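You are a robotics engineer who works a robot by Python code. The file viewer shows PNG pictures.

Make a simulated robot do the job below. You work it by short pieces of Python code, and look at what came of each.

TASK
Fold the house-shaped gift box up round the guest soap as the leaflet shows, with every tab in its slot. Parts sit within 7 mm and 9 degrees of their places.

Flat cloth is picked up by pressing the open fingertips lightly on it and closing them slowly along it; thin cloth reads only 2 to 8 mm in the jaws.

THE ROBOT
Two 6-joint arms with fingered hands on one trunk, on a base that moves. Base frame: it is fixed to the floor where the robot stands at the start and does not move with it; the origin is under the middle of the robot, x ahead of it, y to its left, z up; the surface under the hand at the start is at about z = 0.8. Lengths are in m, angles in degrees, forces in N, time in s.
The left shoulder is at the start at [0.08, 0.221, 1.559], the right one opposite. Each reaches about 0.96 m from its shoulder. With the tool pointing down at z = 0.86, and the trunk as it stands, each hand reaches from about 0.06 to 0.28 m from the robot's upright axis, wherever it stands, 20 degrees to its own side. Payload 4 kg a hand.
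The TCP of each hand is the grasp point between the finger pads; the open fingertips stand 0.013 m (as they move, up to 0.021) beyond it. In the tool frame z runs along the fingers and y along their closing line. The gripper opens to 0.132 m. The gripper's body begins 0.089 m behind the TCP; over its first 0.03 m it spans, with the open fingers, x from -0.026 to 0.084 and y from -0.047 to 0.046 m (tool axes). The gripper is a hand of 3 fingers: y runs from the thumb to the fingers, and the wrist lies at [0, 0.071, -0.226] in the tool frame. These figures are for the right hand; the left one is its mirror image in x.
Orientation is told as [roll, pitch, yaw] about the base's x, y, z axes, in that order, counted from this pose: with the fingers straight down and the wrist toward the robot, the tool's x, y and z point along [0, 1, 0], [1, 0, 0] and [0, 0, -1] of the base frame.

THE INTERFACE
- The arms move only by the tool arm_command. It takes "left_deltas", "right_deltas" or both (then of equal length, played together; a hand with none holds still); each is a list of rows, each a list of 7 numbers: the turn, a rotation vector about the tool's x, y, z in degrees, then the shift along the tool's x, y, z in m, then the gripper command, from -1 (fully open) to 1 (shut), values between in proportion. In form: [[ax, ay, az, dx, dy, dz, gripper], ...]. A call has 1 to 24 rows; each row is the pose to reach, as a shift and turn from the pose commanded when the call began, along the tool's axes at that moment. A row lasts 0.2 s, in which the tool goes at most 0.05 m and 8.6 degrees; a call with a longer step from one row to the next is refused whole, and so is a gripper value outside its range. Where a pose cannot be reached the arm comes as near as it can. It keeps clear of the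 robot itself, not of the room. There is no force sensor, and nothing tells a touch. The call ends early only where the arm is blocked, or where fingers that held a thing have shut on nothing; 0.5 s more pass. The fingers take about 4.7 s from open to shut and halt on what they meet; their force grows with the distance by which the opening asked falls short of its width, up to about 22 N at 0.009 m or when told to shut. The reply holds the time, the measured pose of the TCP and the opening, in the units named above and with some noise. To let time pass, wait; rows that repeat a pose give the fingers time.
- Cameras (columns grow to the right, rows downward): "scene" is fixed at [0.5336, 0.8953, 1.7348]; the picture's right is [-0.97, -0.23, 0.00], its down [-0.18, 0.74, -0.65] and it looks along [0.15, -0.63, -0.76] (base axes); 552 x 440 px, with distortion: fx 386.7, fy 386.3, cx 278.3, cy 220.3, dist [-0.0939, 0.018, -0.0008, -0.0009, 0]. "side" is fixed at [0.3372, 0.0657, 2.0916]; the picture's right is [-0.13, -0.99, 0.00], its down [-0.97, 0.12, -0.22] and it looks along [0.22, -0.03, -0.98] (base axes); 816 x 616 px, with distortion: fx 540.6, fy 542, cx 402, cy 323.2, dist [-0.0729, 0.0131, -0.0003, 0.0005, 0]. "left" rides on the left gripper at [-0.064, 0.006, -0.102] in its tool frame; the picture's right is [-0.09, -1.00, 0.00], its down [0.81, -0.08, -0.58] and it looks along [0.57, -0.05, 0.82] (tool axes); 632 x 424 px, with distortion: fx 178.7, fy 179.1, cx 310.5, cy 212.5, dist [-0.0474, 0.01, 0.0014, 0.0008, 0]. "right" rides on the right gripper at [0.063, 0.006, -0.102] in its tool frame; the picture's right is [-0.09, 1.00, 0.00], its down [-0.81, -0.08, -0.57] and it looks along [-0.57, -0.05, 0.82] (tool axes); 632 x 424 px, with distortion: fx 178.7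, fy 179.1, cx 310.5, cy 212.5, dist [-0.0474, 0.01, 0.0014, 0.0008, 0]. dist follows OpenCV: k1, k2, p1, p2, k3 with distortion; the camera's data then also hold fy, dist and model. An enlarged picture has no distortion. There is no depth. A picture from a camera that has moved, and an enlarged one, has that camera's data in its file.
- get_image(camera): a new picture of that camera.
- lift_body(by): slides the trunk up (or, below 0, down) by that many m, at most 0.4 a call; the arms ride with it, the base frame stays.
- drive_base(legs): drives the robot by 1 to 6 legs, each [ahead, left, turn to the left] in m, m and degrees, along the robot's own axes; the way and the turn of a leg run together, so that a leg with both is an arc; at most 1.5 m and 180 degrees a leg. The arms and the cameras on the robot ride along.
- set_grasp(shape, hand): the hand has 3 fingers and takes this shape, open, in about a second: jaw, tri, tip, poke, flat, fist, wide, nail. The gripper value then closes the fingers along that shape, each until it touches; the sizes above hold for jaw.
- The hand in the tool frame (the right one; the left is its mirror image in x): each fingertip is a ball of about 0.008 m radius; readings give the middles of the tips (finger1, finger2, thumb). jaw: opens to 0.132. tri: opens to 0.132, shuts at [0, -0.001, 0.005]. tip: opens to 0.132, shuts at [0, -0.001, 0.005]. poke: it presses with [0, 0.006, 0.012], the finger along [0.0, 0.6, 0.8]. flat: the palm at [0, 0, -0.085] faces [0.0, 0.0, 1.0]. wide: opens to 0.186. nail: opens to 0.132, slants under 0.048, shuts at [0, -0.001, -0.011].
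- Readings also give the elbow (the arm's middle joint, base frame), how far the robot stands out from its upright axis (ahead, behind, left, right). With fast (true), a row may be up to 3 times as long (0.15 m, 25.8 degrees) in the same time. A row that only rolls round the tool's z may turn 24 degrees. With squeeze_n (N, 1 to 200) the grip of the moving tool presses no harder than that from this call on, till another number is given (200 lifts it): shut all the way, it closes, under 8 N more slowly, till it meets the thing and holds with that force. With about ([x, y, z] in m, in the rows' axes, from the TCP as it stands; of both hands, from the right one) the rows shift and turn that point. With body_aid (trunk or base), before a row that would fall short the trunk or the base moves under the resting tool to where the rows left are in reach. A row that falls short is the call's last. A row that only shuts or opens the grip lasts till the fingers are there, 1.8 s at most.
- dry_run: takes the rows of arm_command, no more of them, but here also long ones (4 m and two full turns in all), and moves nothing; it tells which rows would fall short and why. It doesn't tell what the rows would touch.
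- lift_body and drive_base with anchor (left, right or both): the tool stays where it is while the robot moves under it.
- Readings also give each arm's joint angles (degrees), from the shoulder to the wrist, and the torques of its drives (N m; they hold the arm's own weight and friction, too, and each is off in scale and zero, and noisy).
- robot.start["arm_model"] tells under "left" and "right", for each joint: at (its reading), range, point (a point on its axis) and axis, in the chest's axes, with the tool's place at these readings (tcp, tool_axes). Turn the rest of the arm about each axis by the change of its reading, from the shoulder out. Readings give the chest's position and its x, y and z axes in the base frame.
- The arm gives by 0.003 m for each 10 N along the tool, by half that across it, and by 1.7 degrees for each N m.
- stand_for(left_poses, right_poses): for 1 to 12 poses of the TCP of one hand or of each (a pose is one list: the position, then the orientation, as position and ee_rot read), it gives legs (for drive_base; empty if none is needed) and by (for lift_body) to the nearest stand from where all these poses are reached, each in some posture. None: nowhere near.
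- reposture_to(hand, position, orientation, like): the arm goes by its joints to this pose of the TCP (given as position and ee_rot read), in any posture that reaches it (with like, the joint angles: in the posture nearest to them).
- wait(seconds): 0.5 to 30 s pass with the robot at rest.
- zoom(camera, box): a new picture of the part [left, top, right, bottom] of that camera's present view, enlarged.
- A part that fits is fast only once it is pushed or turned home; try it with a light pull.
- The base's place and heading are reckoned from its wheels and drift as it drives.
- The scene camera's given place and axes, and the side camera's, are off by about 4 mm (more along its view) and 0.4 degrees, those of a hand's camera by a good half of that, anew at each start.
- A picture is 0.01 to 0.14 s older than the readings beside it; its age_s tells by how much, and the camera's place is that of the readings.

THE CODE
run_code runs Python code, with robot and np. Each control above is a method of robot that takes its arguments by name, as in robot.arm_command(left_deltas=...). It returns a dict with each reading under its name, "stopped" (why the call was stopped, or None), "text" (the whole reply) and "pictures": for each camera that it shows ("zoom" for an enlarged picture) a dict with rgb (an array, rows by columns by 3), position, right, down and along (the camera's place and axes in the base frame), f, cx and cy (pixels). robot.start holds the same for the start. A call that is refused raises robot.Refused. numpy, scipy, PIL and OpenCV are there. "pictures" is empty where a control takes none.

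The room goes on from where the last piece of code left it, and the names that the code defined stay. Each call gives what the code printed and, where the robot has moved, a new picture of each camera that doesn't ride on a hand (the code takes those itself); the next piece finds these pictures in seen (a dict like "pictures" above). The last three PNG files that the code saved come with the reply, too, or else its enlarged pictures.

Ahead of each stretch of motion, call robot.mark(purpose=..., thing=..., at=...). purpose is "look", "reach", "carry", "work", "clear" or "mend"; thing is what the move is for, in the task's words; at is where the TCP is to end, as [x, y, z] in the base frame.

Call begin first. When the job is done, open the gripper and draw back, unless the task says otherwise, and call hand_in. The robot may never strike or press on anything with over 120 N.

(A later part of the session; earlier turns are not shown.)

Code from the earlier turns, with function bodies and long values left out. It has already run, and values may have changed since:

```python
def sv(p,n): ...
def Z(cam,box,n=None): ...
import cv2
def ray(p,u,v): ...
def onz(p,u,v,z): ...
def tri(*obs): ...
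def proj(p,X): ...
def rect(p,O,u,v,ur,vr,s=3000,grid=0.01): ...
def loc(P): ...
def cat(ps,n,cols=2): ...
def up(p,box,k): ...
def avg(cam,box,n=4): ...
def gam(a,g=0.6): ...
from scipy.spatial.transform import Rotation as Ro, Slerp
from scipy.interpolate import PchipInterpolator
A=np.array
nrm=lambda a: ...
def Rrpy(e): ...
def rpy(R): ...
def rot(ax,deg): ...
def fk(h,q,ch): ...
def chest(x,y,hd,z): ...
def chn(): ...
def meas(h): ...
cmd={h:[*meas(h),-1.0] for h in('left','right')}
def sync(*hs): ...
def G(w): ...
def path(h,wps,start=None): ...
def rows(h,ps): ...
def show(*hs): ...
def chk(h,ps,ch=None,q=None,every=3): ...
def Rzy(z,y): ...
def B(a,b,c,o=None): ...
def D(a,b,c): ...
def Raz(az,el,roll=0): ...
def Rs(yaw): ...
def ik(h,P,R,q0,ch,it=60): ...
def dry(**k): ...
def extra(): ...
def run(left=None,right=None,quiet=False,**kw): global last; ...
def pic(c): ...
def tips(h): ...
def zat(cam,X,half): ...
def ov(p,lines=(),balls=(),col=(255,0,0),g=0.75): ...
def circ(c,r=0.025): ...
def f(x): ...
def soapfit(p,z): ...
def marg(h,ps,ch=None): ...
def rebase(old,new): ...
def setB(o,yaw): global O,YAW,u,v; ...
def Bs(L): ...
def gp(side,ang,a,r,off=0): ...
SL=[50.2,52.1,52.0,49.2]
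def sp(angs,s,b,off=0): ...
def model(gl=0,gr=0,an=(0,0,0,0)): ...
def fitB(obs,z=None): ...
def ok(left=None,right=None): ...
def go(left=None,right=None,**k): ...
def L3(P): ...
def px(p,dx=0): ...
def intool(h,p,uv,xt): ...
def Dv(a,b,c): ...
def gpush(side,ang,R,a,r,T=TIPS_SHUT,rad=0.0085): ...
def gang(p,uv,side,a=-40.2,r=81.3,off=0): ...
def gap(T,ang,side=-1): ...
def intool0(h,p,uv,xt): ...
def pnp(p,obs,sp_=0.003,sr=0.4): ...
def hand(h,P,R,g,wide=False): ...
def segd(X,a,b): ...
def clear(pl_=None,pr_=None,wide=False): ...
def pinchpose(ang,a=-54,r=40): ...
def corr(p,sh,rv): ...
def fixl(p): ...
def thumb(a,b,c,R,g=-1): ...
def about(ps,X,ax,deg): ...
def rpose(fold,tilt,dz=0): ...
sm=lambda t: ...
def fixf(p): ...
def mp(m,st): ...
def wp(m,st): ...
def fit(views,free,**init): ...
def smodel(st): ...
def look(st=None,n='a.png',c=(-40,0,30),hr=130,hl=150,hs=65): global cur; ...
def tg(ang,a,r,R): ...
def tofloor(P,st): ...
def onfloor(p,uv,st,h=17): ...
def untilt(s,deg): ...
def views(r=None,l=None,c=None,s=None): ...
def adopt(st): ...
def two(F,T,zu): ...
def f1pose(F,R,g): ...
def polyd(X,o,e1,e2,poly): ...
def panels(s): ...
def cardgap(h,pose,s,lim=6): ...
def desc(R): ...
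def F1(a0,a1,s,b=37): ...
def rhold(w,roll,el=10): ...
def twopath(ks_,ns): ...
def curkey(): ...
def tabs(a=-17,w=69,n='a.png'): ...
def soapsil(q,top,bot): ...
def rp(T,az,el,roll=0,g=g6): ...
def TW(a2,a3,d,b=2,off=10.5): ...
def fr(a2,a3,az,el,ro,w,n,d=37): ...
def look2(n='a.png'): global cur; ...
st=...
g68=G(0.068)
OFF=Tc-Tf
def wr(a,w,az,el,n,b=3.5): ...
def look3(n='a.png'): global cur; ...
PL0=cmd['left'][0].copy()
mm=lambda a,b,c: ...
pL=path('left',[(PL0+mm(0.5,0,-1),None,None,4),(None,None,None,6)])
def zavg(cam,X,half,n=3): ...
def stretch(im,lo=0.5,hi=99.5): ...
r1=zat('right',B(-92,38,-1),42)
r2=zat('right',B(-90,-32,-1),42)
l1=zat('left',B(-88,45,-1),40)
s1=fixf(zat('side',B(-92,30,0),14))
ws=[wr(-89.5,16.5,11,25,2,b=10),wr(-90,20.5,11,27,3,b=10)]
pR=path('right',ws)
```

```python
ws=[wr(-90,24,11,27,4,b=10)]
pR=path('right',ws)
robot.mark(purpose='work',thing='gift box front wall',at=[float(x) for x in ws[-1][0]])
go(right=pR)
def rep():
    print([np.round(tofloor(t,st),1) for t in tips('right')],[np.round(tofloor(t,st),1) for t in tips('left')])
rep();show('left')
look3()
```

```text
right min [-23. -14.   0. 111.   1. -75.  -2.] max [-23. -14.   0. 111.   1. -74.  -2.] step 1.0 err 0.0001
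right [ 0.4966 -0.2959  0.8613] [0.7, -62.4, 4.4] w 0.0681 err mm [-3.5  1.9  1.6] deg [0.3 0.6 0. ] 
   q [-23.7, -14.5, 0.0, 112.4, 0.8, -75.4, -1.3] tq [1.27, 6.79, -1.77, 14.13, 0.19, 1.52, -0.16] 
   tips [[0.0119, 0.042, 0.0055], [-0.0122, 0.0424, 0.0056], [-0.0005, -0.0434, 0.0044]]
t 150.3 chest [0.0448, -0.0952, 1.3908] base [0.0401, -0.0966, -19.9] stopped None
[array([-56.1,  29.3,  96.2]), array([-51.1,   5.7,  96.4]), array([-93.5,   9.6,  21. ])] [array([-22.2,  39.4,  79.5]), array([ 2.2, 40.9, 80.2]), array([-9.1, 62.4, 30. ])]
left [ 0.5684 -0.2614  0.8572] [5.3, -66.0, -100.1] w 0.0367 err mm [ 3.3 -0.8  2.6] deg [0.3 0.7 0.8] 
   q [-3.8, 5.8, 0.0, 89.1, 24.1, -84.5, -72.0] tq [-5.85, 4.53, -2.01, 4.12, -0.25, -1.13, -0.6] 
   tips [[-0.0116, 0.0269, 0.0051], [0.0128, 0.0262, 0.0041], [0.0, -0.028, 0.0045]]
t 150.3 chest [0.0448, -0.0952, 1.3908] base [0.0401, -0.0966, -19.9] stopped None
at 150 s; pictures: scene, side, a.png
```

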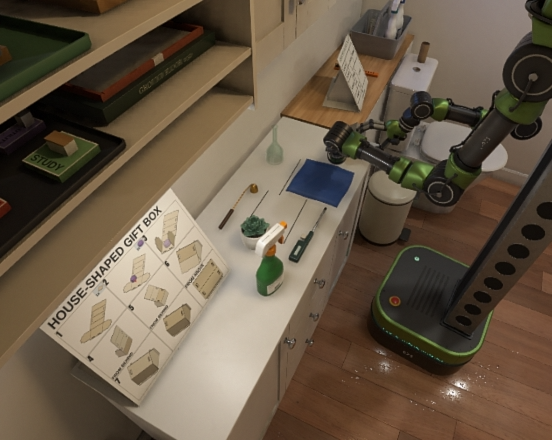

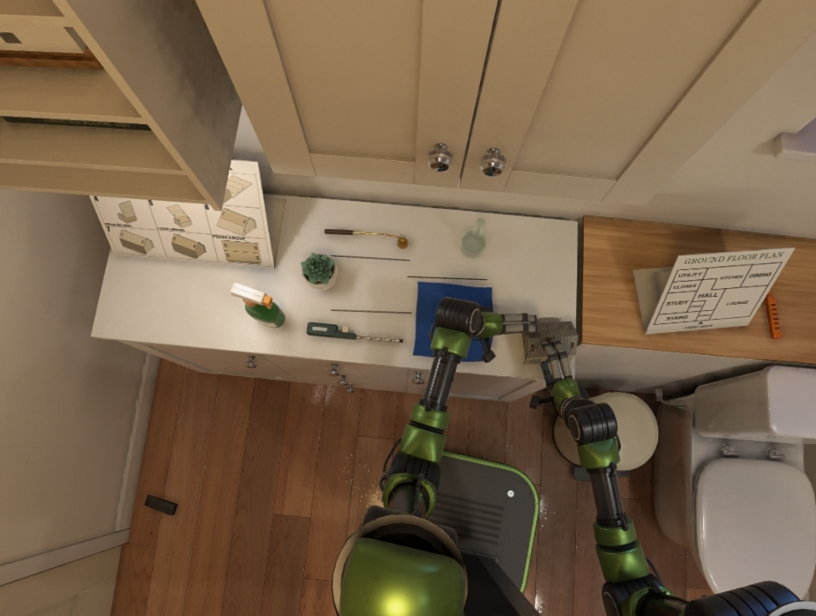

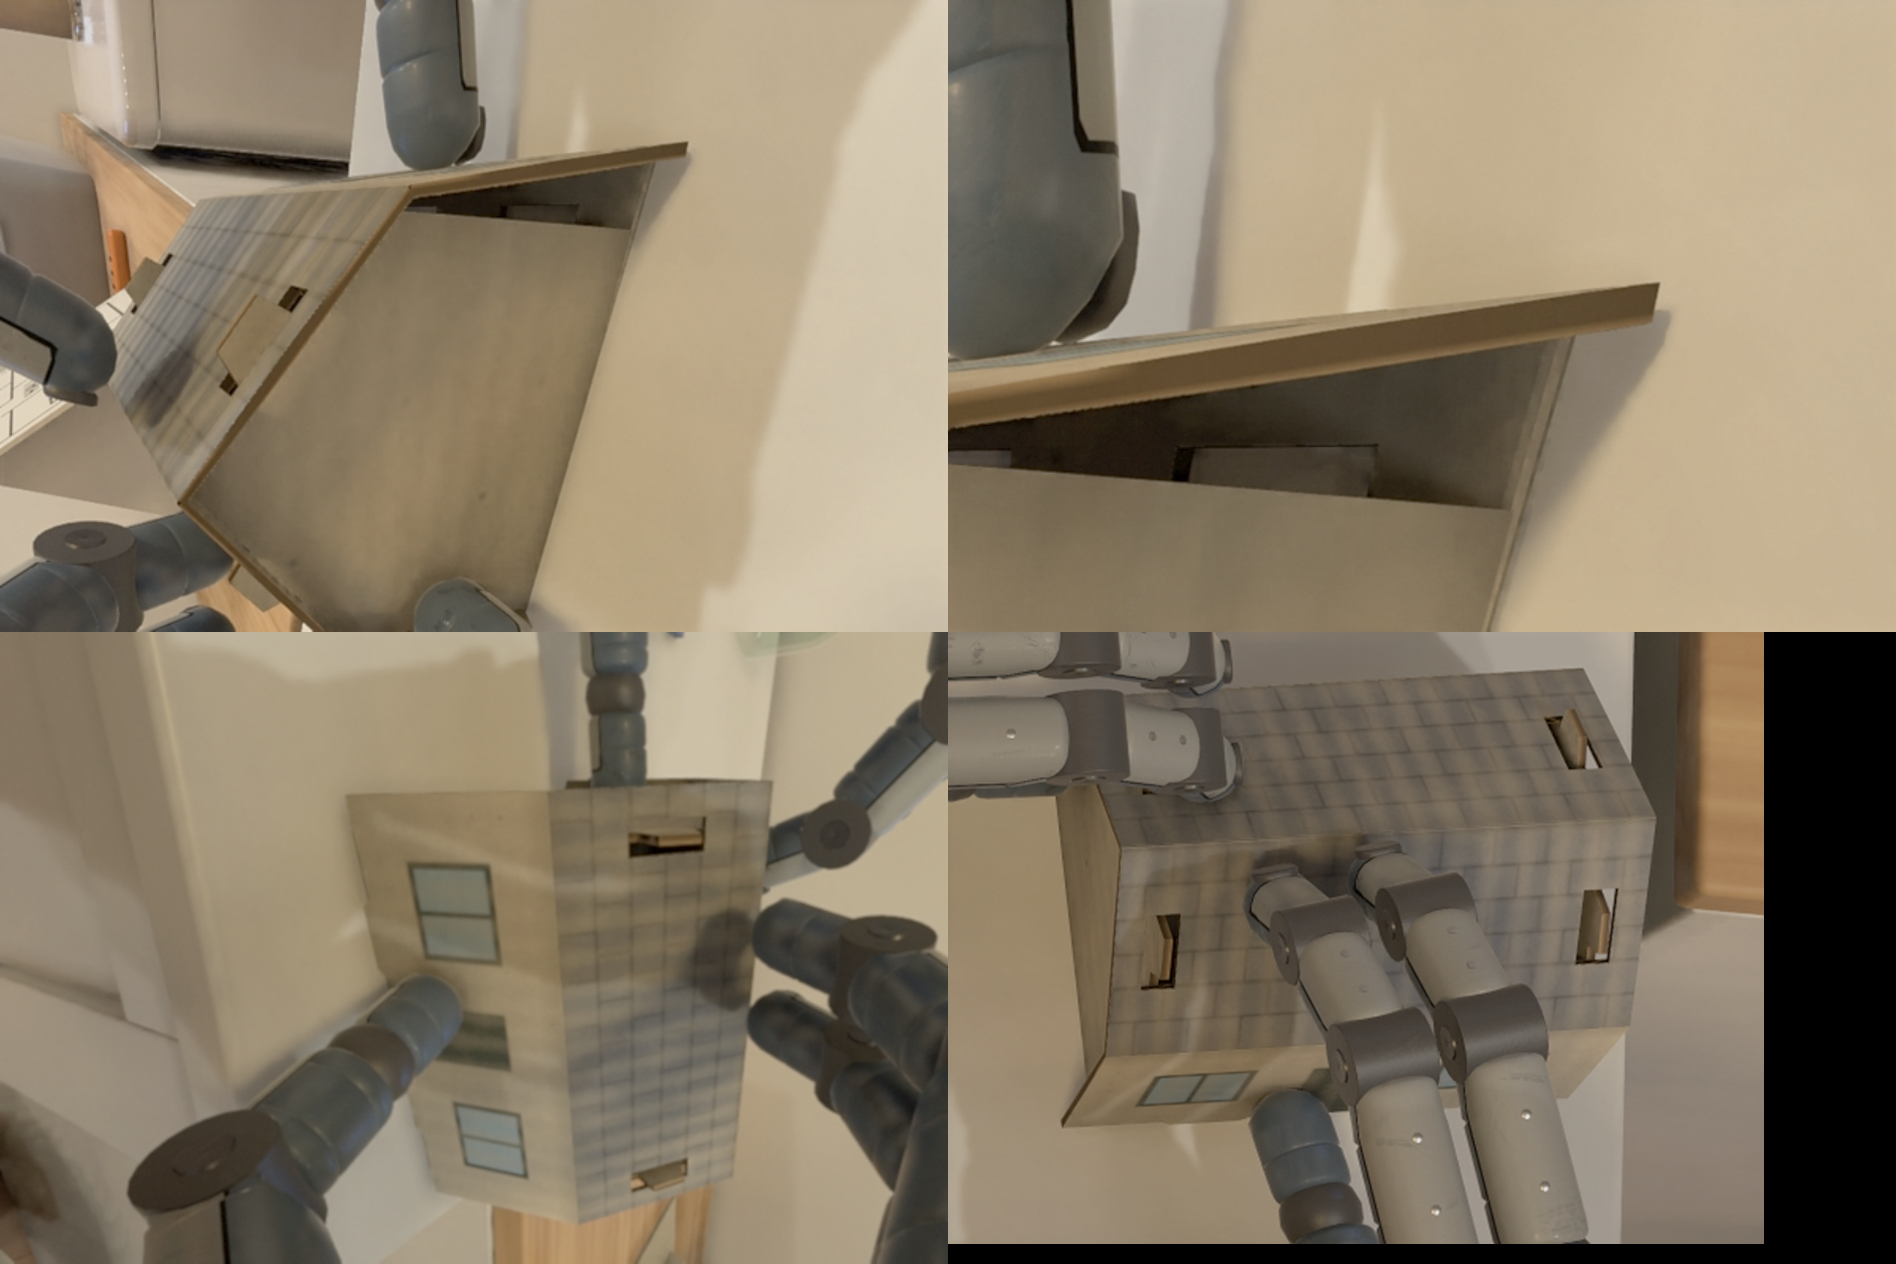

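```python
g11=G(0.11)
def wq(a,w,el,n,b=10,g=None,az=11): return (*rp(A([a,b,w])+OFF,az,el,0,g11 if g is None else g),n)
def tp(keys,ns):
    """keys: (u,v,w,az,el,g) of the right thumb, floor frame"""
    ts=np.r_[0,np.cumsum(ns)];K=PchipInterpolator(ts,A(keys,float))(np.arange(1,ts[-1]+1));gs=np.interp(np.arange(1,ts[-1]+1),ts,A(keys)[:,5])
    return [list(rp(k[:3]+OFF,k[3],k[4],0,float(g))) for k,g in zip(K,gs)]
pR=tp([(-90,10,24,11,27,g68),(-99,10,22,11,27,g68),(-118,10,25,11,25,g11),(-120,10,26,11,25,g11)],[2,8,1])
pL=path('left',[(PL0+mm(1.5,0,0.3),None,None,3),(None,None,None,8)])
clear(pL,pR)
robot.mark(purpose='mend',thing='gift box front wall',at=[float(x) for x in pR[-1][0]])
go(left=pL,right=pR)
rep()
def look4(n='a.png'):
    global cur
    cur=dict(l=zat('left',B(-75,55,35),150),l2=zat('left',B(-68,55,58),70),r=zat('right',B(-85,20,30),150),s=fixf(zat('side',B(-60,0,40),38)))
    cat([cv2.resize(gam(cur[k]['rgb'],.65),None,fx=1.5,fy=1.5) for k in('l','l2','r')]+[gam(cur['s']['rgb'],.7)],n)
look4()
```

```text
{'left table': (18.0, 'th2', 0), 'left flask': (167.8, 'palm', 2), 'right table': (9.5, 'th0', 1), 'right flask': (264.3, 'f10', 0), 'sign': (254.6, 'f20', 0), 'hands': (20.3, 'f10/f10', 0)}
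left min [ -4.   6.   0.  88.  24. -84. -73.] max [ -4.   6.   0.  88.  24. -84. -73.] step 1.0 err 0.0001
right min [-24. -18.   0. 112.   0. -74.  -2.] max [-23. -15.   0. 117.   1. -74.  -1.] step 1.0 err 0.0001
left [ 0.568  -0.2631  0.8571] [5.4, -65.9, -100.5] w 0.0362 err mm [ 1.9 -2.4  1.2] deg [0.4 0.7 0.5] 
   q [-4.0, 5.9, 0.0, 89.0, 24.0, -84.5, -72.2] tq [-3.97, 5.68, -1.84, 4.71, -0.63, -0.32, -0.15] 
   tips [[-0.0116, 0.0269, 0.0051], [0.0128, 0.0262, 0.0041], [-0.0007, -0.027, 0.0043]]
right [ 0.4772 -0.2929  0.8843] [0.3, -64.9, 4.8] w 0.1103 err mm [-0.5  1.2  3.1] deg [0.1 0.1 0.1] 
   q [-24.8, -18.6, 0.0, 118.2, 0.1, -74.6, -0.2] tq [0.93, 2.4, -1.48, 11.23, 0.1, 0.37, -0.07] 
   tips [[0.0114, 0.0622, 0.0055], [-0.012, 0.0626, 0.0063], [-0.0009, -0.0643, 0.0037]]
t 152.9 chest [0.0449, -0.0953, 1.3908] base [0.0401, -0.0966, -19.9] stopped None
[array([-68.7,  31.1, 138.5]), array([-63.3,   8.4, 138.5]), array([-120.6,    8.6,   24.7])] [array([-22.5,  37.7,  79.3]), array([ 1.9, 39.1, 80. ]), array([-10. ,  60.4,  30.9])]
at 153 s; pictures: scene, side, a.png
```

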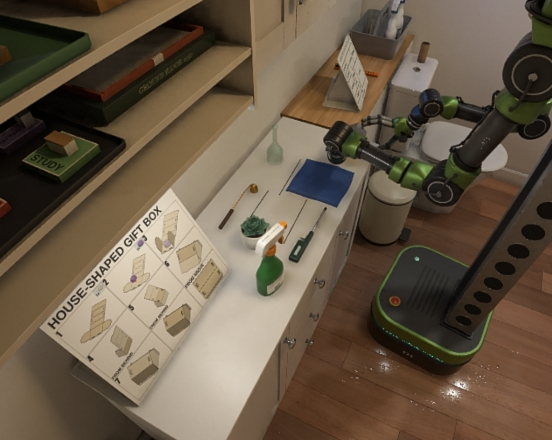

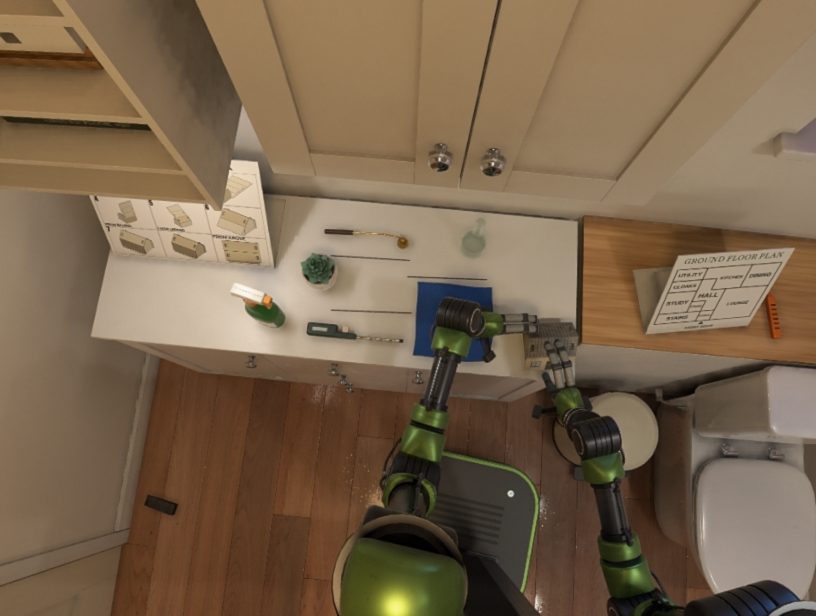

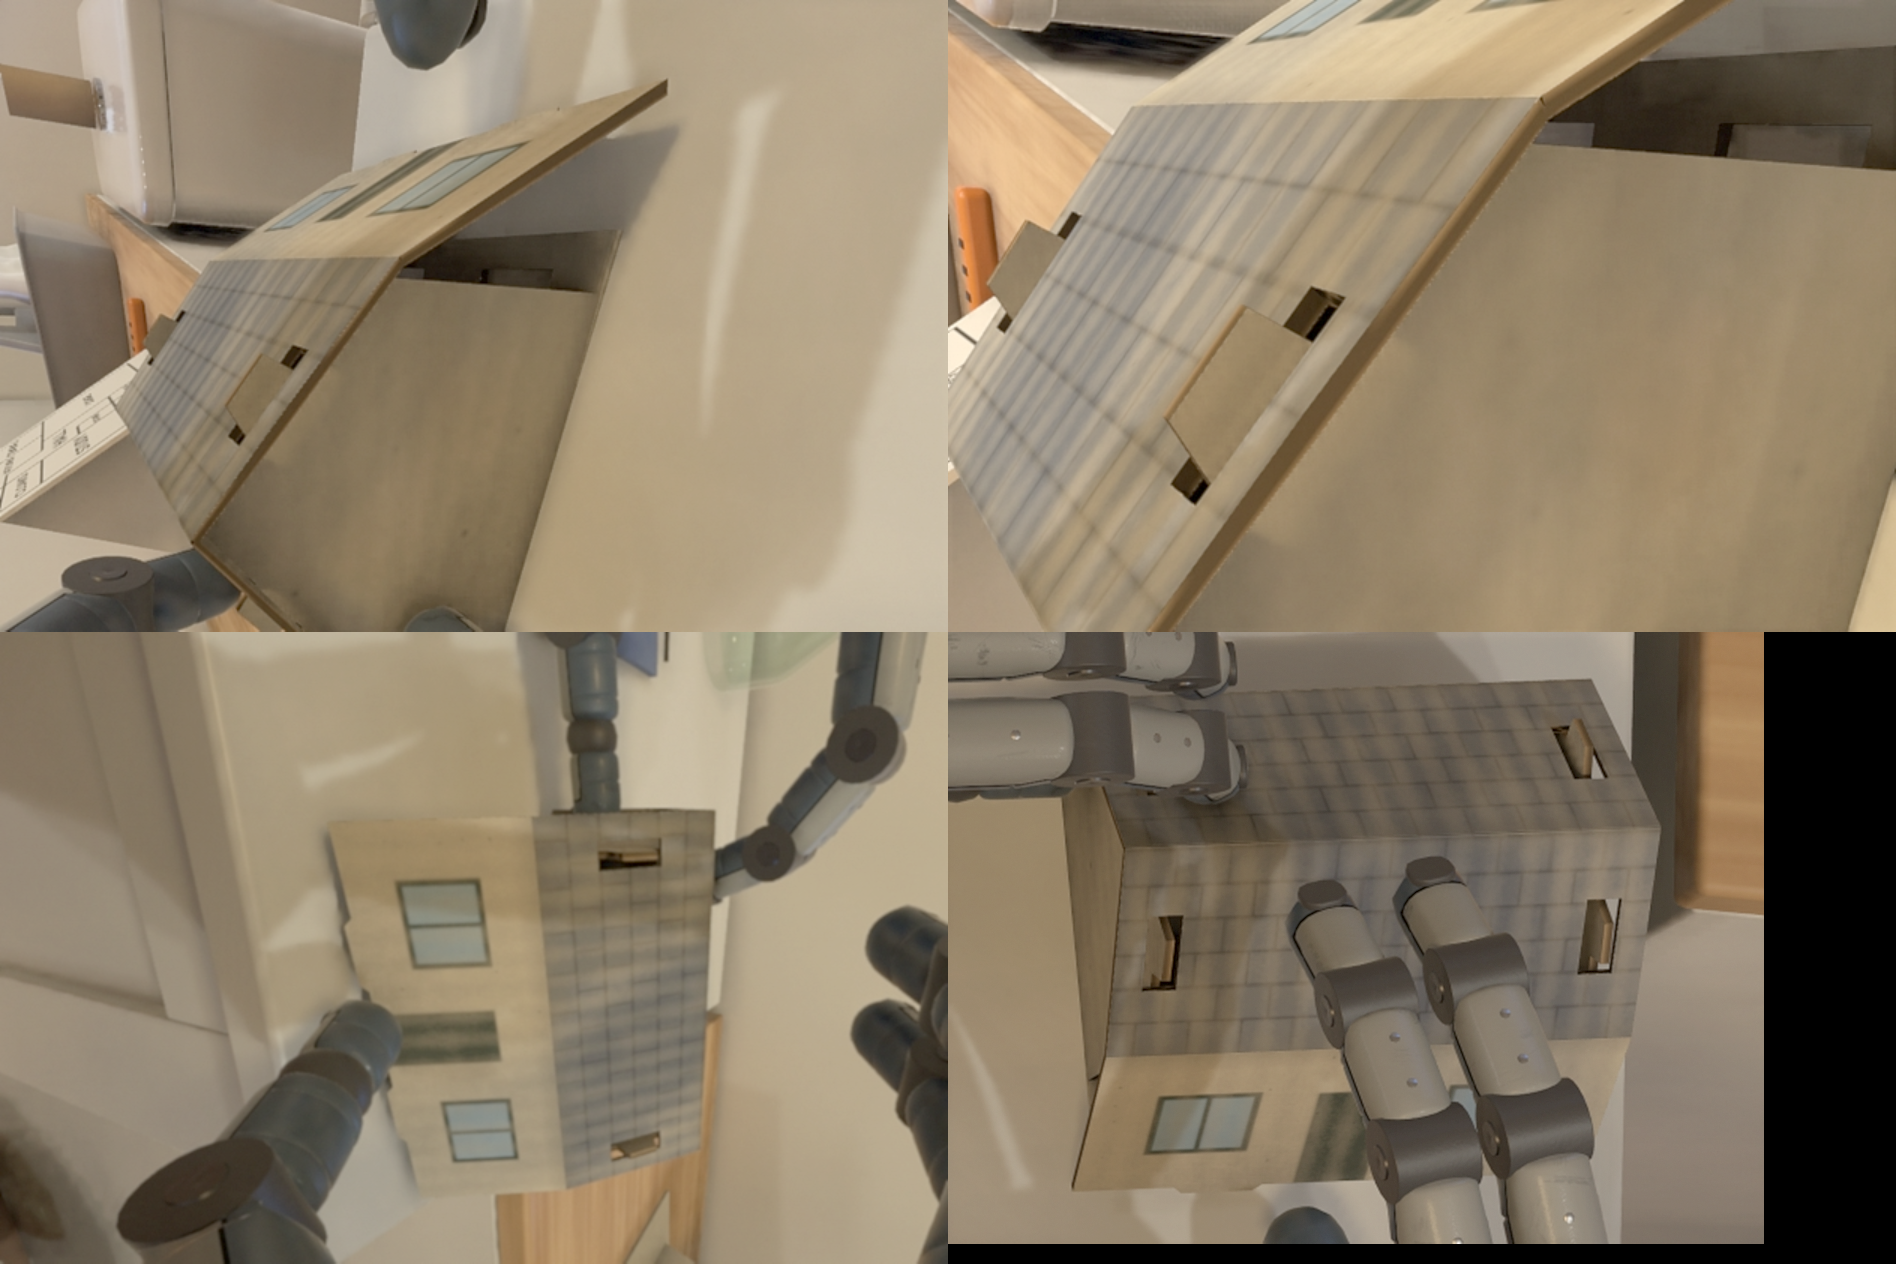

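```python
s2=dict(st,du=-1.5,yaw=0.5,a2=78.5,a3=20)
pr=zat('right',B(-75,0,45),115); pl=zat('left',B(-75,55,35),150); ps_=fixf(zat('side',B(-55,0,40),36))
M=smodel(s2)
cat([cv2.resize(ov(pr,M),None,fx=1.5,fy=1.5),cv2.resize(ov(pl,M),None,fx=1.5,fy=1.5),cv2.resize(gam(pr['rgb'],.7),None,fx=1.5,fy=1.5),ov(ps_,M)],'a.png')
```

```text
at 153 s; pictures: a.png
```

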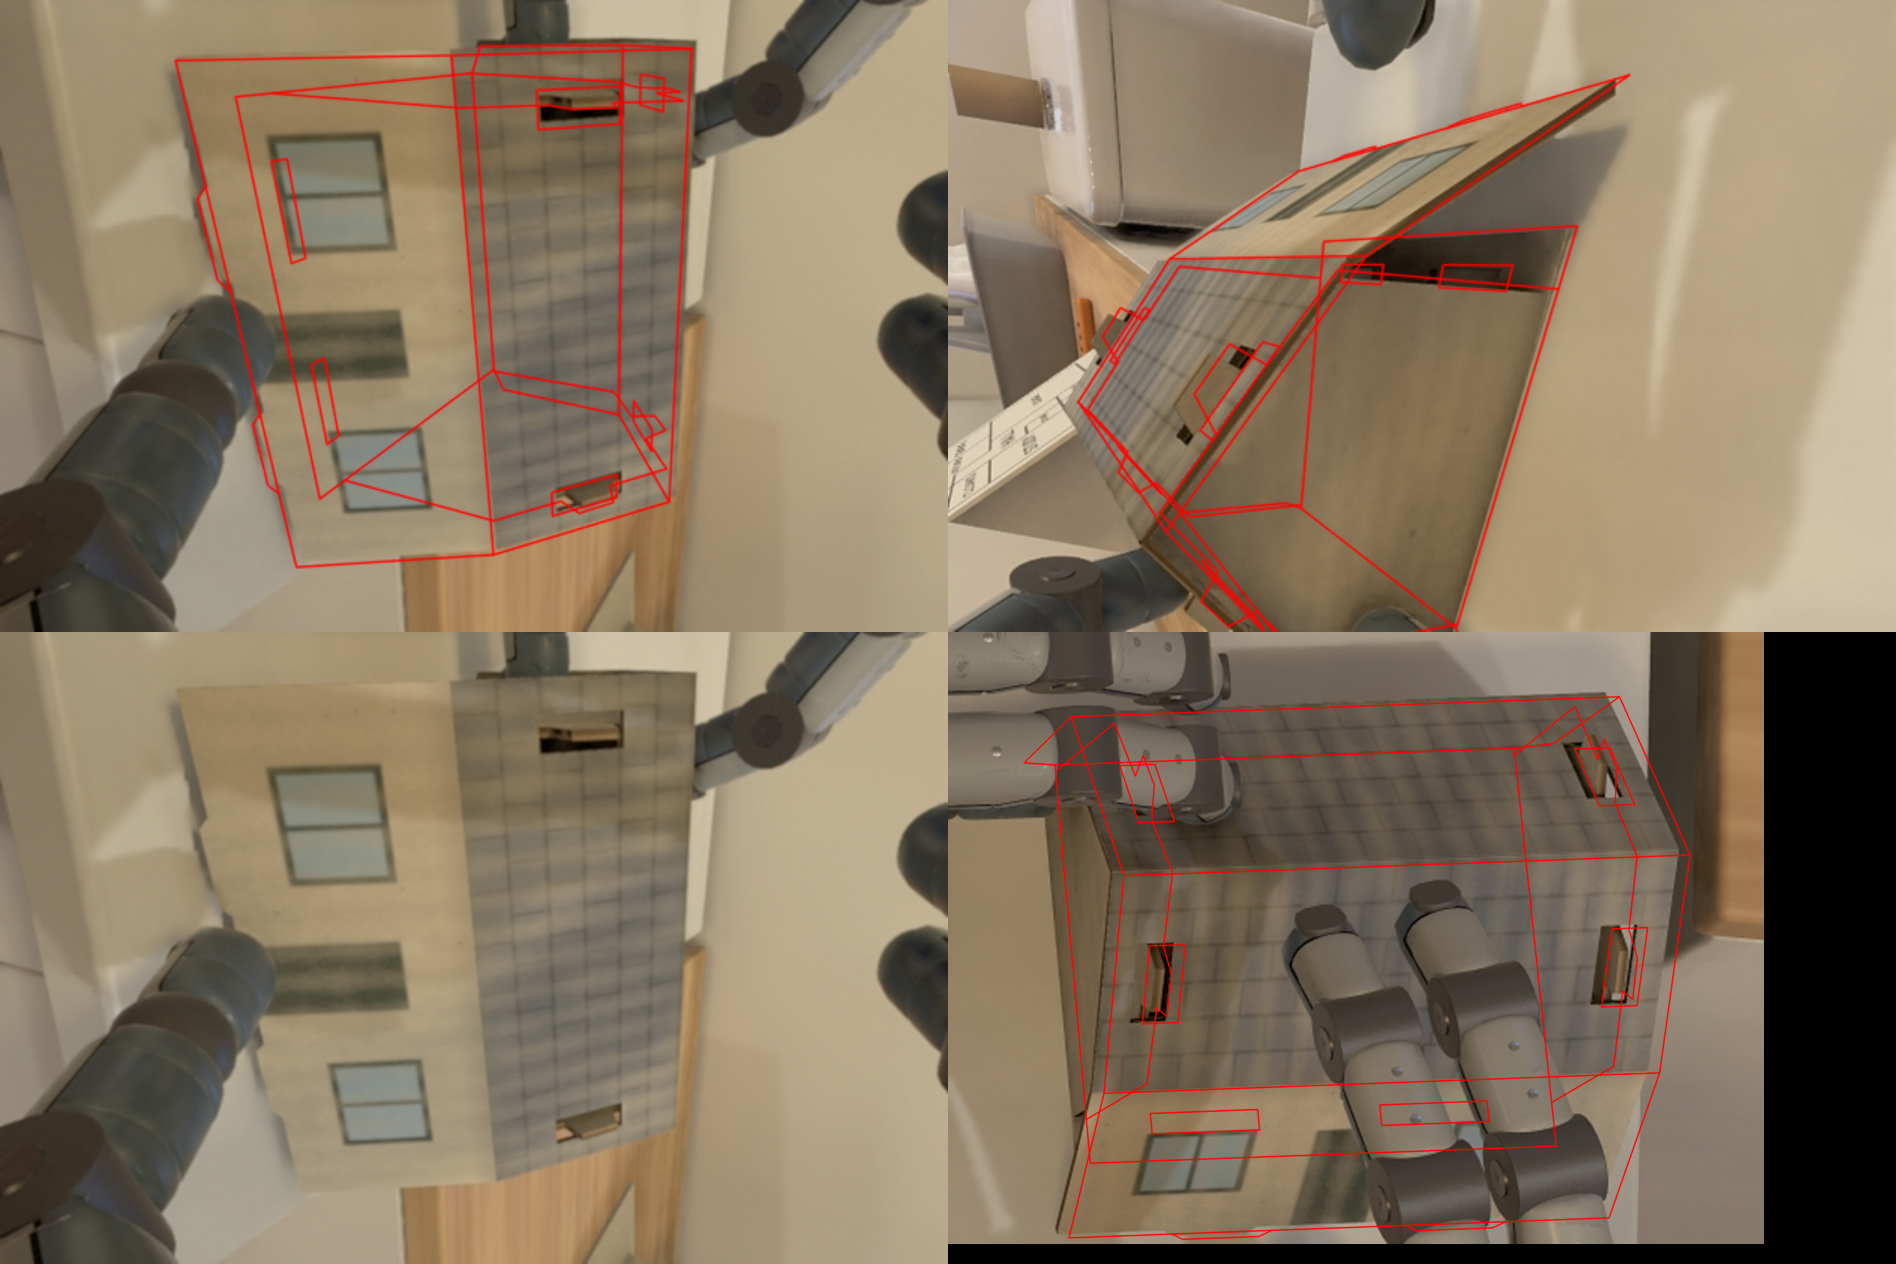

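```python
cs=np.r_[0,np.cumsum(SL)]
fr=lambda x,y:((x-0.25)/1.5,(y-632-0.25)/1.5); fl=lambda x,y:((x-948-.25)/1.5,(y-.25)/1.5); fs=lambda x,y:(x-948,y-632)
H_=58.3;t_=1.6
vr=[(('s',cs[4],H_,t_),fr(179,689)),(('s',cs[4],-H_,t_),fr(303,1193)),(('s',cs[3],H_,t_),fr(451,681)),(('s',cs[3],-H_,t_),fr(497,1181)),(('s',cs[2]+.01,H_,t_),fr(697,673)),(('s',cs[2]+.01,-H_,t_),fr(676,1128))]
vl=[(('s',cs[4],H_,t_),fl(1615,79)),(('s',cs[4],H_,0),fl(1614,96)),(('s',cs[3],H_,t_),fl(1349,257)),(('s',cs[3],-H_,t_),fl(1158,261)),(('s',cs[2]+.01,H_,t_),fl(1140,541)),(('s',cs[2]+.01,-H_,t_),fl(1067,402)),(('f',-88.4,50.7),fl(1563,230))]
vs=[(('s',cs[4],H_,t_),fs(1058,1233)),(('s',cs[3],H_,t_),fs(1093,1089)),(('s',cs[3],-H_,t_),fs(1647,1072)),(('s',cs[2]+.01,H_,t_),fs(1111,871)),(('s',cs[2]+.01,-H_,t_),fs(1678,853)),(('s',cs[1]+.01,-H_,t_),fs(1605,692))]
sR=fit([(pr,vr)],['du','dv','dw','yaw','a3'],**s2)
s3=fit([(pr,vr),(fixl(pl),vl),(ps_,vs)],['du','dv','dw','yaw','a0','a1','a2','a3'],**s2)
print([np.round(mp(('s',c,0,0),s3),1) for c in cs[1:]])
def gw(s,tilt,el,l=24,dep=4,lift=0,g=-1,dv_=0):
    """right hand across the front wall's side edges"""
    E=mp(('s',cs[3],0,0),s)+lift*A([-.81,0,1]);t=np.radians(tilt);d=A([-np.sin(t),0,-np.cos(t)]);n=A([-np.cos(t),0,np.sin(t)])
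    Q=Ro.from_euler('z',s['yaw'],degrees=True).as_matrix()
    X=B(*(Q@(E+l*d+0.8*n+[0,dv_,0])+[s['du'],s['dv'],s['dw']]));R=Raz(s['yaw'],el,90)
    return [X+R[:,2]*(dep-4.5)/1000,R,g]
for el in (45,35,25,15):
    p=gw(s3,max(el-15,0),el)
    pp=path('right',[(*p,14)])
    print(el);chk('right',pp,every=14)
    print(robot.dry_run(right_deltas=rows('right',pp))['text'][:400])
```

```text
{'du': 0.0, 'dv': -0.0, 'dw': -2.0, 'yaw': 1.2, 'a3': 21.6}
res [-1  0  0 -1  3  1  2  1  0  0 -1  0]
cams [ 0.  -0.  -0.   0.1  0.  -0. ]
{'du': -0.8, 'dv': -0.9, 'dw': -2.9, 'yaw': 0.5, 'a0': 90.5, 'a1': 49.0, 'a2': 80.8, 'a3': 20.6}
res [ 0 -1 -1  0  3  0  2  0 -1  0 -1  1  0  1  0 -1 -3  0  0  0  1 -4 -1  1  5  0 -2  0 -1  1  0 -2  1  2  0  0  1  0]
cams [-0.1  0.4  0.7  0.3  0.  -0.3  0.9 -0.4 -4.4  0.   0.   0.1 -0.8  0.   1.  -0.1 -0.   0. ]
[array([-0.5,  0. , 50.2]), array([-40.1,   0. ,  84. ]), array([-79.7,   0. ,  50.4]), array([-103.7,    0. ,    7.4])]
45
13 [-13. -16.   0. 107.  50. -59.  57.] err 0.000 elb [-0.02 -0.32  1.02] wr [ 0.316 -0.363  0.988]
every row is in reach
right fingertips at the last pose, as now bent (base frame): [[0.487, -0.37, 0.836], [0.471, -0.368, 0.818], [0.49, -0.243, 0.829]]
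35
13 [-13. -18.   0. 103.  60. -50.  41.] err 0.000 elb [-0.04 -0.32  1.02] wr [ 0.295 -0.36   0.956]
every row is in reach
right fingertips at the last pose, as now bent (base frame): [[0.49, -0.37, 0.836], [0.477, -0.369, 0.816], [0.494, -0.243, 0.827]]
25
13 [-13. -19.   0.  98.  74. -44.  20.] err 0.000 elb [-0.05 -0.32  1.02] wr [ 0.279 -0.359  0.921]
every row is in reach
right fingertips at the last pose, as now bent (base frame): [[0.492, -0.371, 0.837], [0.483, -0.37, 0.815], [0.499, -0.243, 0.826]]
15
13 [-13. -19.   0.  91.  93. -42.  -4.] err 0.000 elb [-0.04 -0.32  1.02] wr [ 0.27  -0.358  0.883]
every row is in reach
right fingertips at the last pose, as now bent (base frame): [[0.495, -0.371, 0.838], [0.49, -0.37, 0.814], [0.503, -0.244, 0.827]]
at 153 s; pictures: scene, side
```

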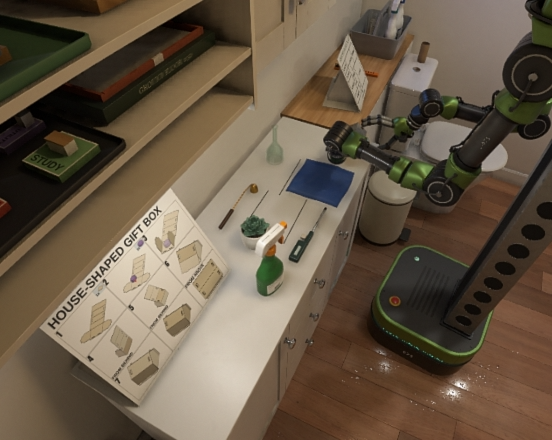

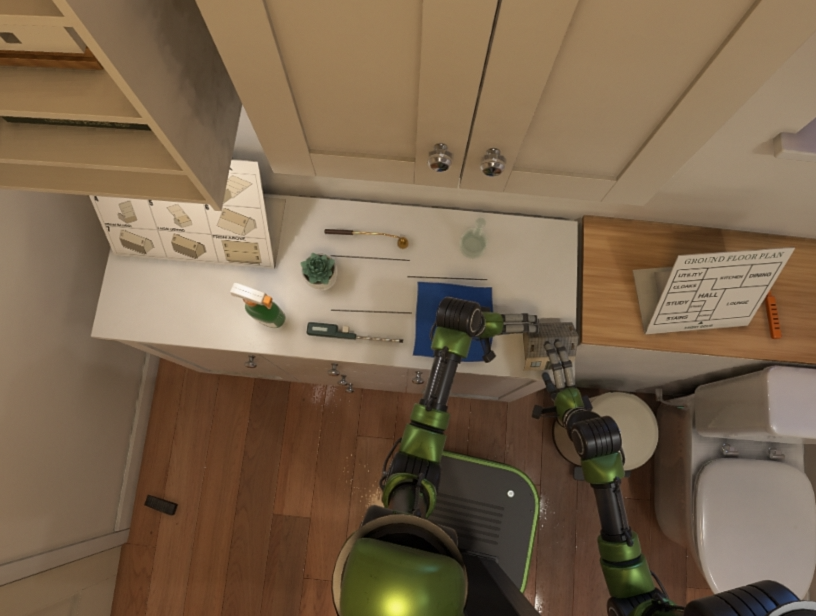

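```python
st=dict(s3,du=-0.4,dv=-0.4,dw=-2.0,yaw=0.7)
EO=mm(-0.5,1.5,3)
p0=gw(st,29,40,dep=-16);p0[0]-=EO
Rm=Slerp([0,1],Ro.from_matrix([cmd['right'][1],p0[1]]))(0.55).as_matrix()
pR=path('right',[((cmd['right'][0]+p0[0])/2+mm(-8,0,6),Rm,-1,7),(*p0,6)])
clear(None,pR)
for i,p in enumerate(pR): print(i,cardgap('right',p,st,12))
assert all(min(list(cardgap('right',p,st,12).values())+[9])>2 for p in pR)
robot.mark(purpose='reach',thing='gift box front wall',at=[float(x) for x in p0[0]])
go(right=pR)
rep()
def look5(n='a.png'):
    global cur
    cur=dict(l=zat('left',B(-75,55,35),150),r=zat('right',B(-88,0,32),165),s=fixf(zat('side',B(-75,0,40),42)),r2=zat('right',B(-90,0,3),90))
    cat([cv2.resize(gam(cur[k]['rgb'],.65),None,fx=1.5,fy=1.5) for k in('l','r','r2')]+[gam(cur['s']['rgb'],.7)],n)
look5()
```

```text
{'right table': (9.2, 'th0', 3), 'right flask': (285.2, 'f10', 0), 'sign': (187.0, 'f10', 12), 'hands': (48.4, 'f11/f10', 0)}
0 {}
1 {}
2 {}
3 {}
4 {}
5 {}
6 {}
7 {}
8 {}
9 {}
10 {}
11 {'roof2:f10': 11, 'front:f10': 11}
12 {'front:th0': 10}
right min [-23. -20.   0. 109.   5. -75.   4.] max [-12. -18.   0. 118.  54. -56.  50.] step 5.0 err 0.0000
right [ 0.4665 -0.3079  0.8423] [50.0, 0.0, -95.1] w 0.1318 err mm [-1.4 -0.4  2.9] deg [-0.   0.   0.2] 
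   q [-12.5, -20.4, 0.0, 110.2, 53.7, -55.8, 50.6] tq [0.9, 2.1, -1.81, 10.93, 0.54, 0.34, -0.26] 
   tips [[0.0123, 0.0738, 0.0049], [-0.0121, 0.0741, 0.0048], [-0.0006, -0.075, 0.0034]]
t 156.2 chest [0.0448, -0.0954, 1.3908] base [0.0401, -0.0966, -19.9] stopped None
[array([-96.7, -75.8,  49.1]), array([-112.5,  -76.1,   30.4]), array([-106.7,   72.9,   40.2])] [array([-24.7,  36.3,  79.8]), array([-0.2, 37.4, 80.6]), array([-11.1,  59.7,  30.8])]
at 156 s; pictures: scene, side, a.png
```

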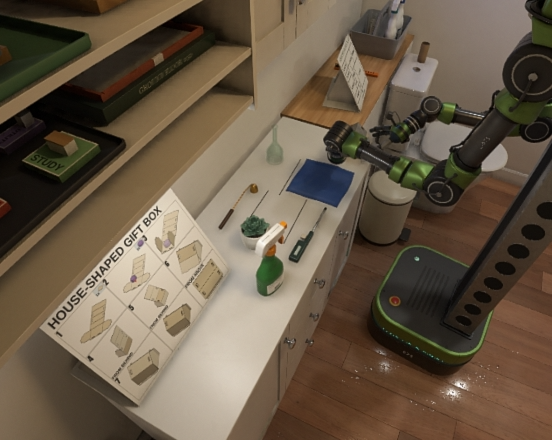

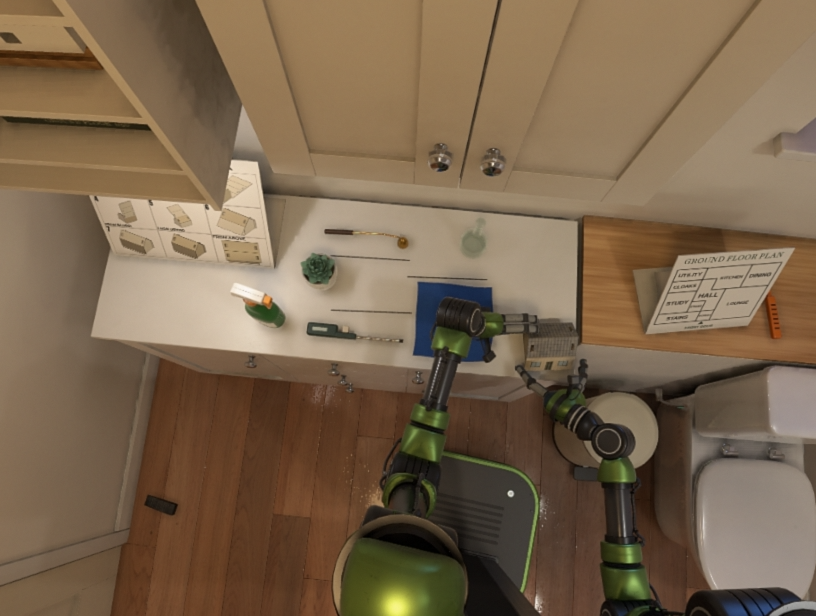

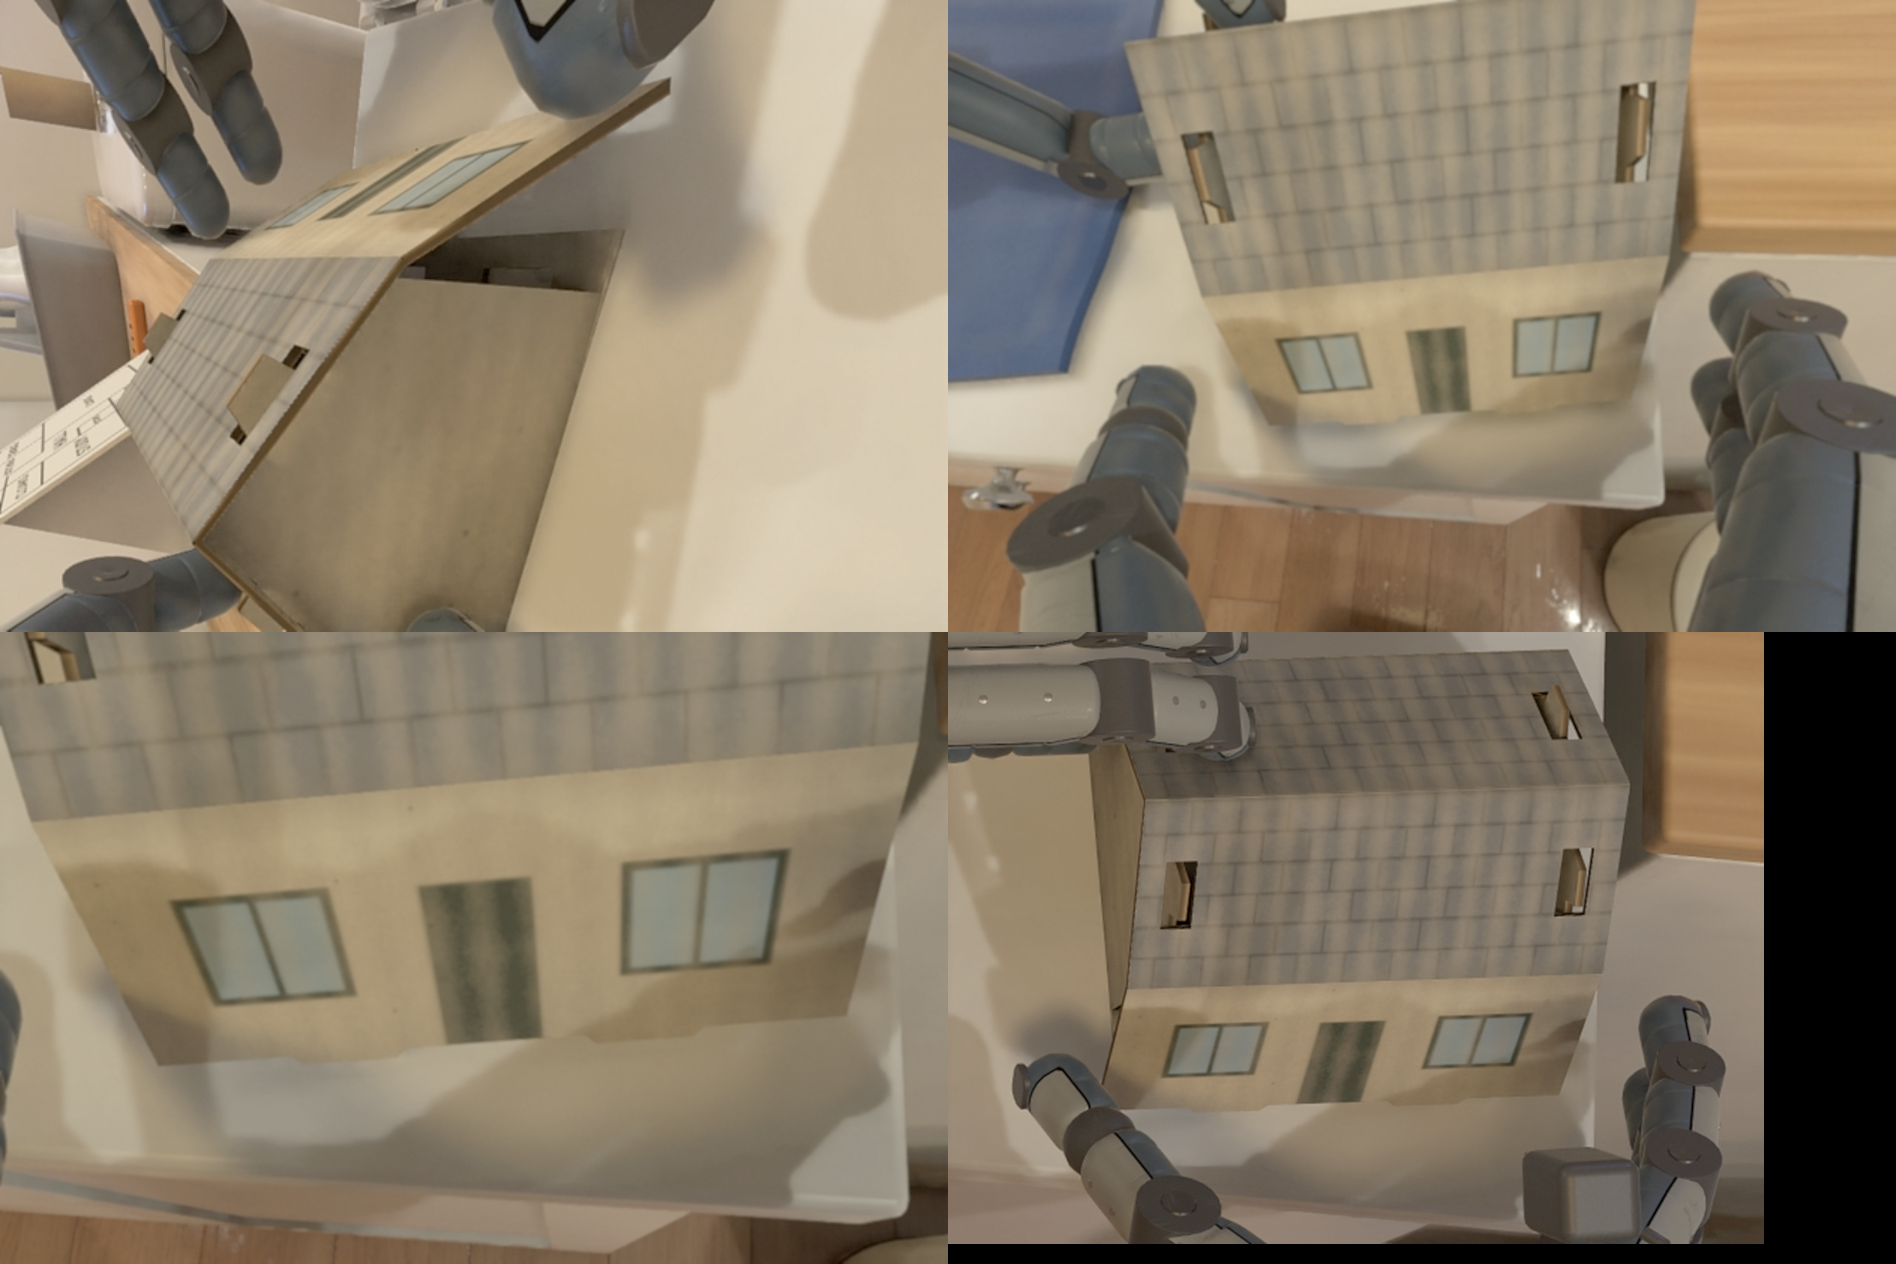

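```python
vr=[(('s',cs[4],H_,t_),fl(1267,424)),(('s',cs[4],-H_,t_),fl(1632,401)),(('s',cs[3],H_,t_),fl(1202,297)),(('s',cs[3],-H_,t_),fl(1669,256)),(('s',cs[2]+.01,H_,t_),fl(1125,42))]
sR=fit([(cur['r'],vr)],['du','dv','dw','yaw'],**st)
T=tips('right')
cat([cv2.resize(ov(cur['r'],smodel(sR),T),None,fx=1.5,fy=1.5),ov(cur['s'],smodel(sR),T)],'a.png')
print([np.round(tofloor(t,sR),1) for t in T])
```

```text
{'du': -1.6, 'dv': -1.9, 'dw': -3.5, 'yaw': 0.2}
res [ 1  1 -1  0 -1 -2  1 -1  0  1]
cams [-0.  -0.   0.  -0.   0.1  0. ]
[array([-94.9, -75.2,  50.6]), array([-110.7,  -75.6,   31.9]), array([-106.2,   73.5,   41.7])]
at 156 s; pictures: a.png
```

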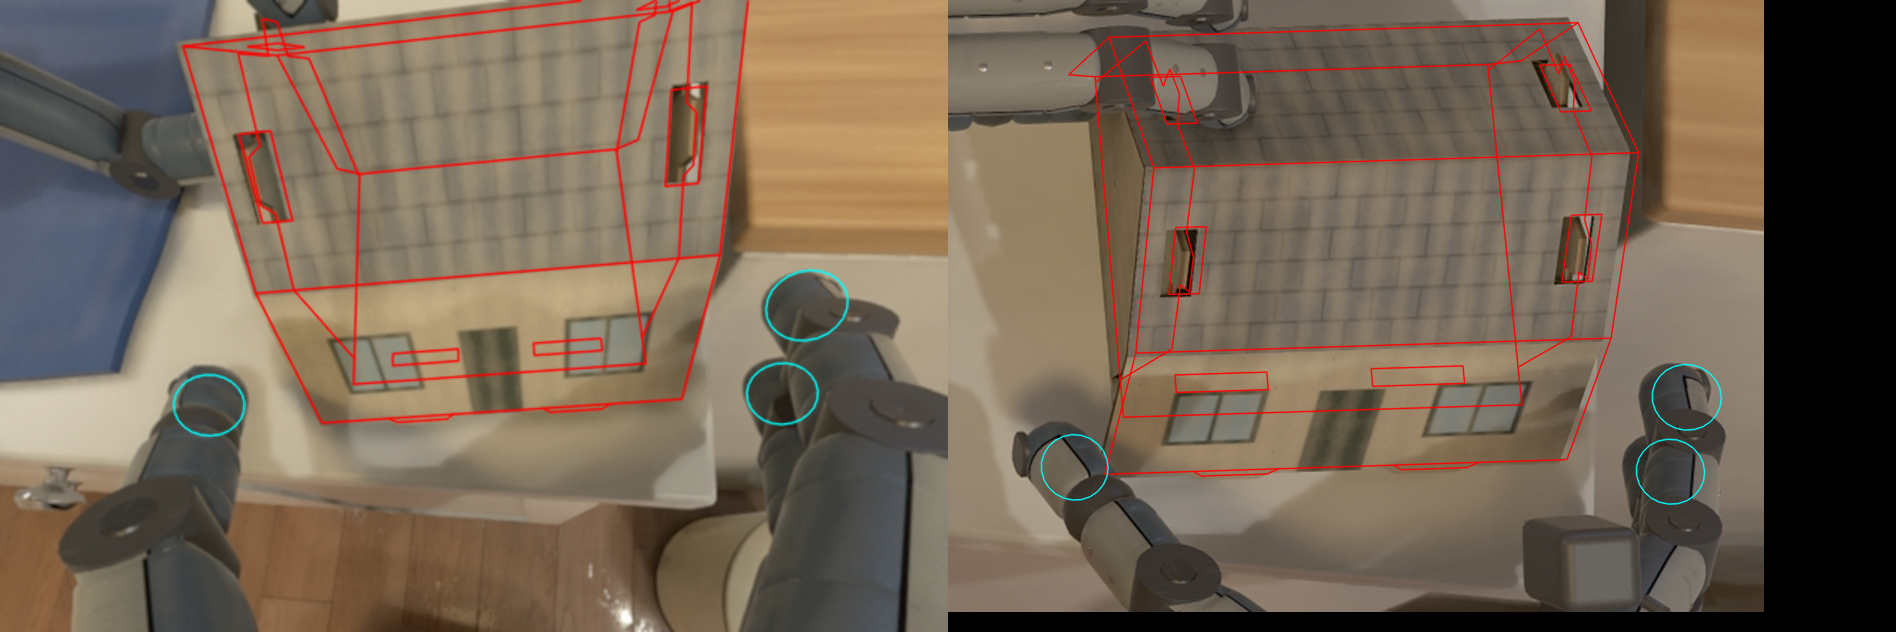

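```python
st=dict(st,du=-1.2,dv=-1.7,dw=-2.8,yaw=0.3)
EO=A([-1.2,-0.2,2.9])/1000
p1=gw(st,29,40,dep=4,l=23);p1[0]-=EO
gS=G(0.105)
pR=path('right',[(*p1,4)])+[[p1[0],p1[1],gS]]
for i,p in enumerate(pR[:-1]): print(i,cardgap('right',p,st,8))
robot.mark(purpose='reach',thing='gift box front wall',at=[float(x) for x in p1[0]])
go(right=pR,squeeze_n=200)
rep();look5()
```

```text
0 {'front:th0': 7}
1 {'front:th0': 5}
2 {'front:th0': 4, 'front:f10': 7, 'front:f20': 8}
3 {'front:th0': 3, 'front:th1': 4, 'front:f10': 5, 'front:f11': 7, 'front:f20': 6}
right min [-13. -19.   0. 105.  54. -55.  50.] max [-13. -17.   0. 108.  54. -54.  50.] step 2.0 err 0.0001
right [ 0.4841 -0.3064  0.8276] [50.0, 0.2, -95.5] w 0.1117 err mm [0.5 1.4 0.8] deg [ 0.2 -0.   0.2] 
   q [-13.3, -17.8, 0.0, 106.1, 54.2, -54.0, 49.9] tq [1.4, 2.57, -1.87, 11.31, 0.13, 0.57, -0.06] 
   tips [[0.0121, 0.0628, 0.0068], [-0.0127, 0.0633, 0.0064], [0.0007, -0.0633, 0.005]]
t 158.7 chest [0.0451, -0.0953, 1.3908] base [0.0402, -0.0966, -19.9] stopped None
[array([-77.2, -61.1,  33.6]), array([-93.5, -61.5,  14.8]), array([-86.4,  65.1,  26.4])] [array([-24. ,  37.9,  80.2]), array([ 0.4, 38.7, 81.2]), array([-10.6,  61.1,  31.5])]
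at 159 s; pictures: scene, side, a.png
```

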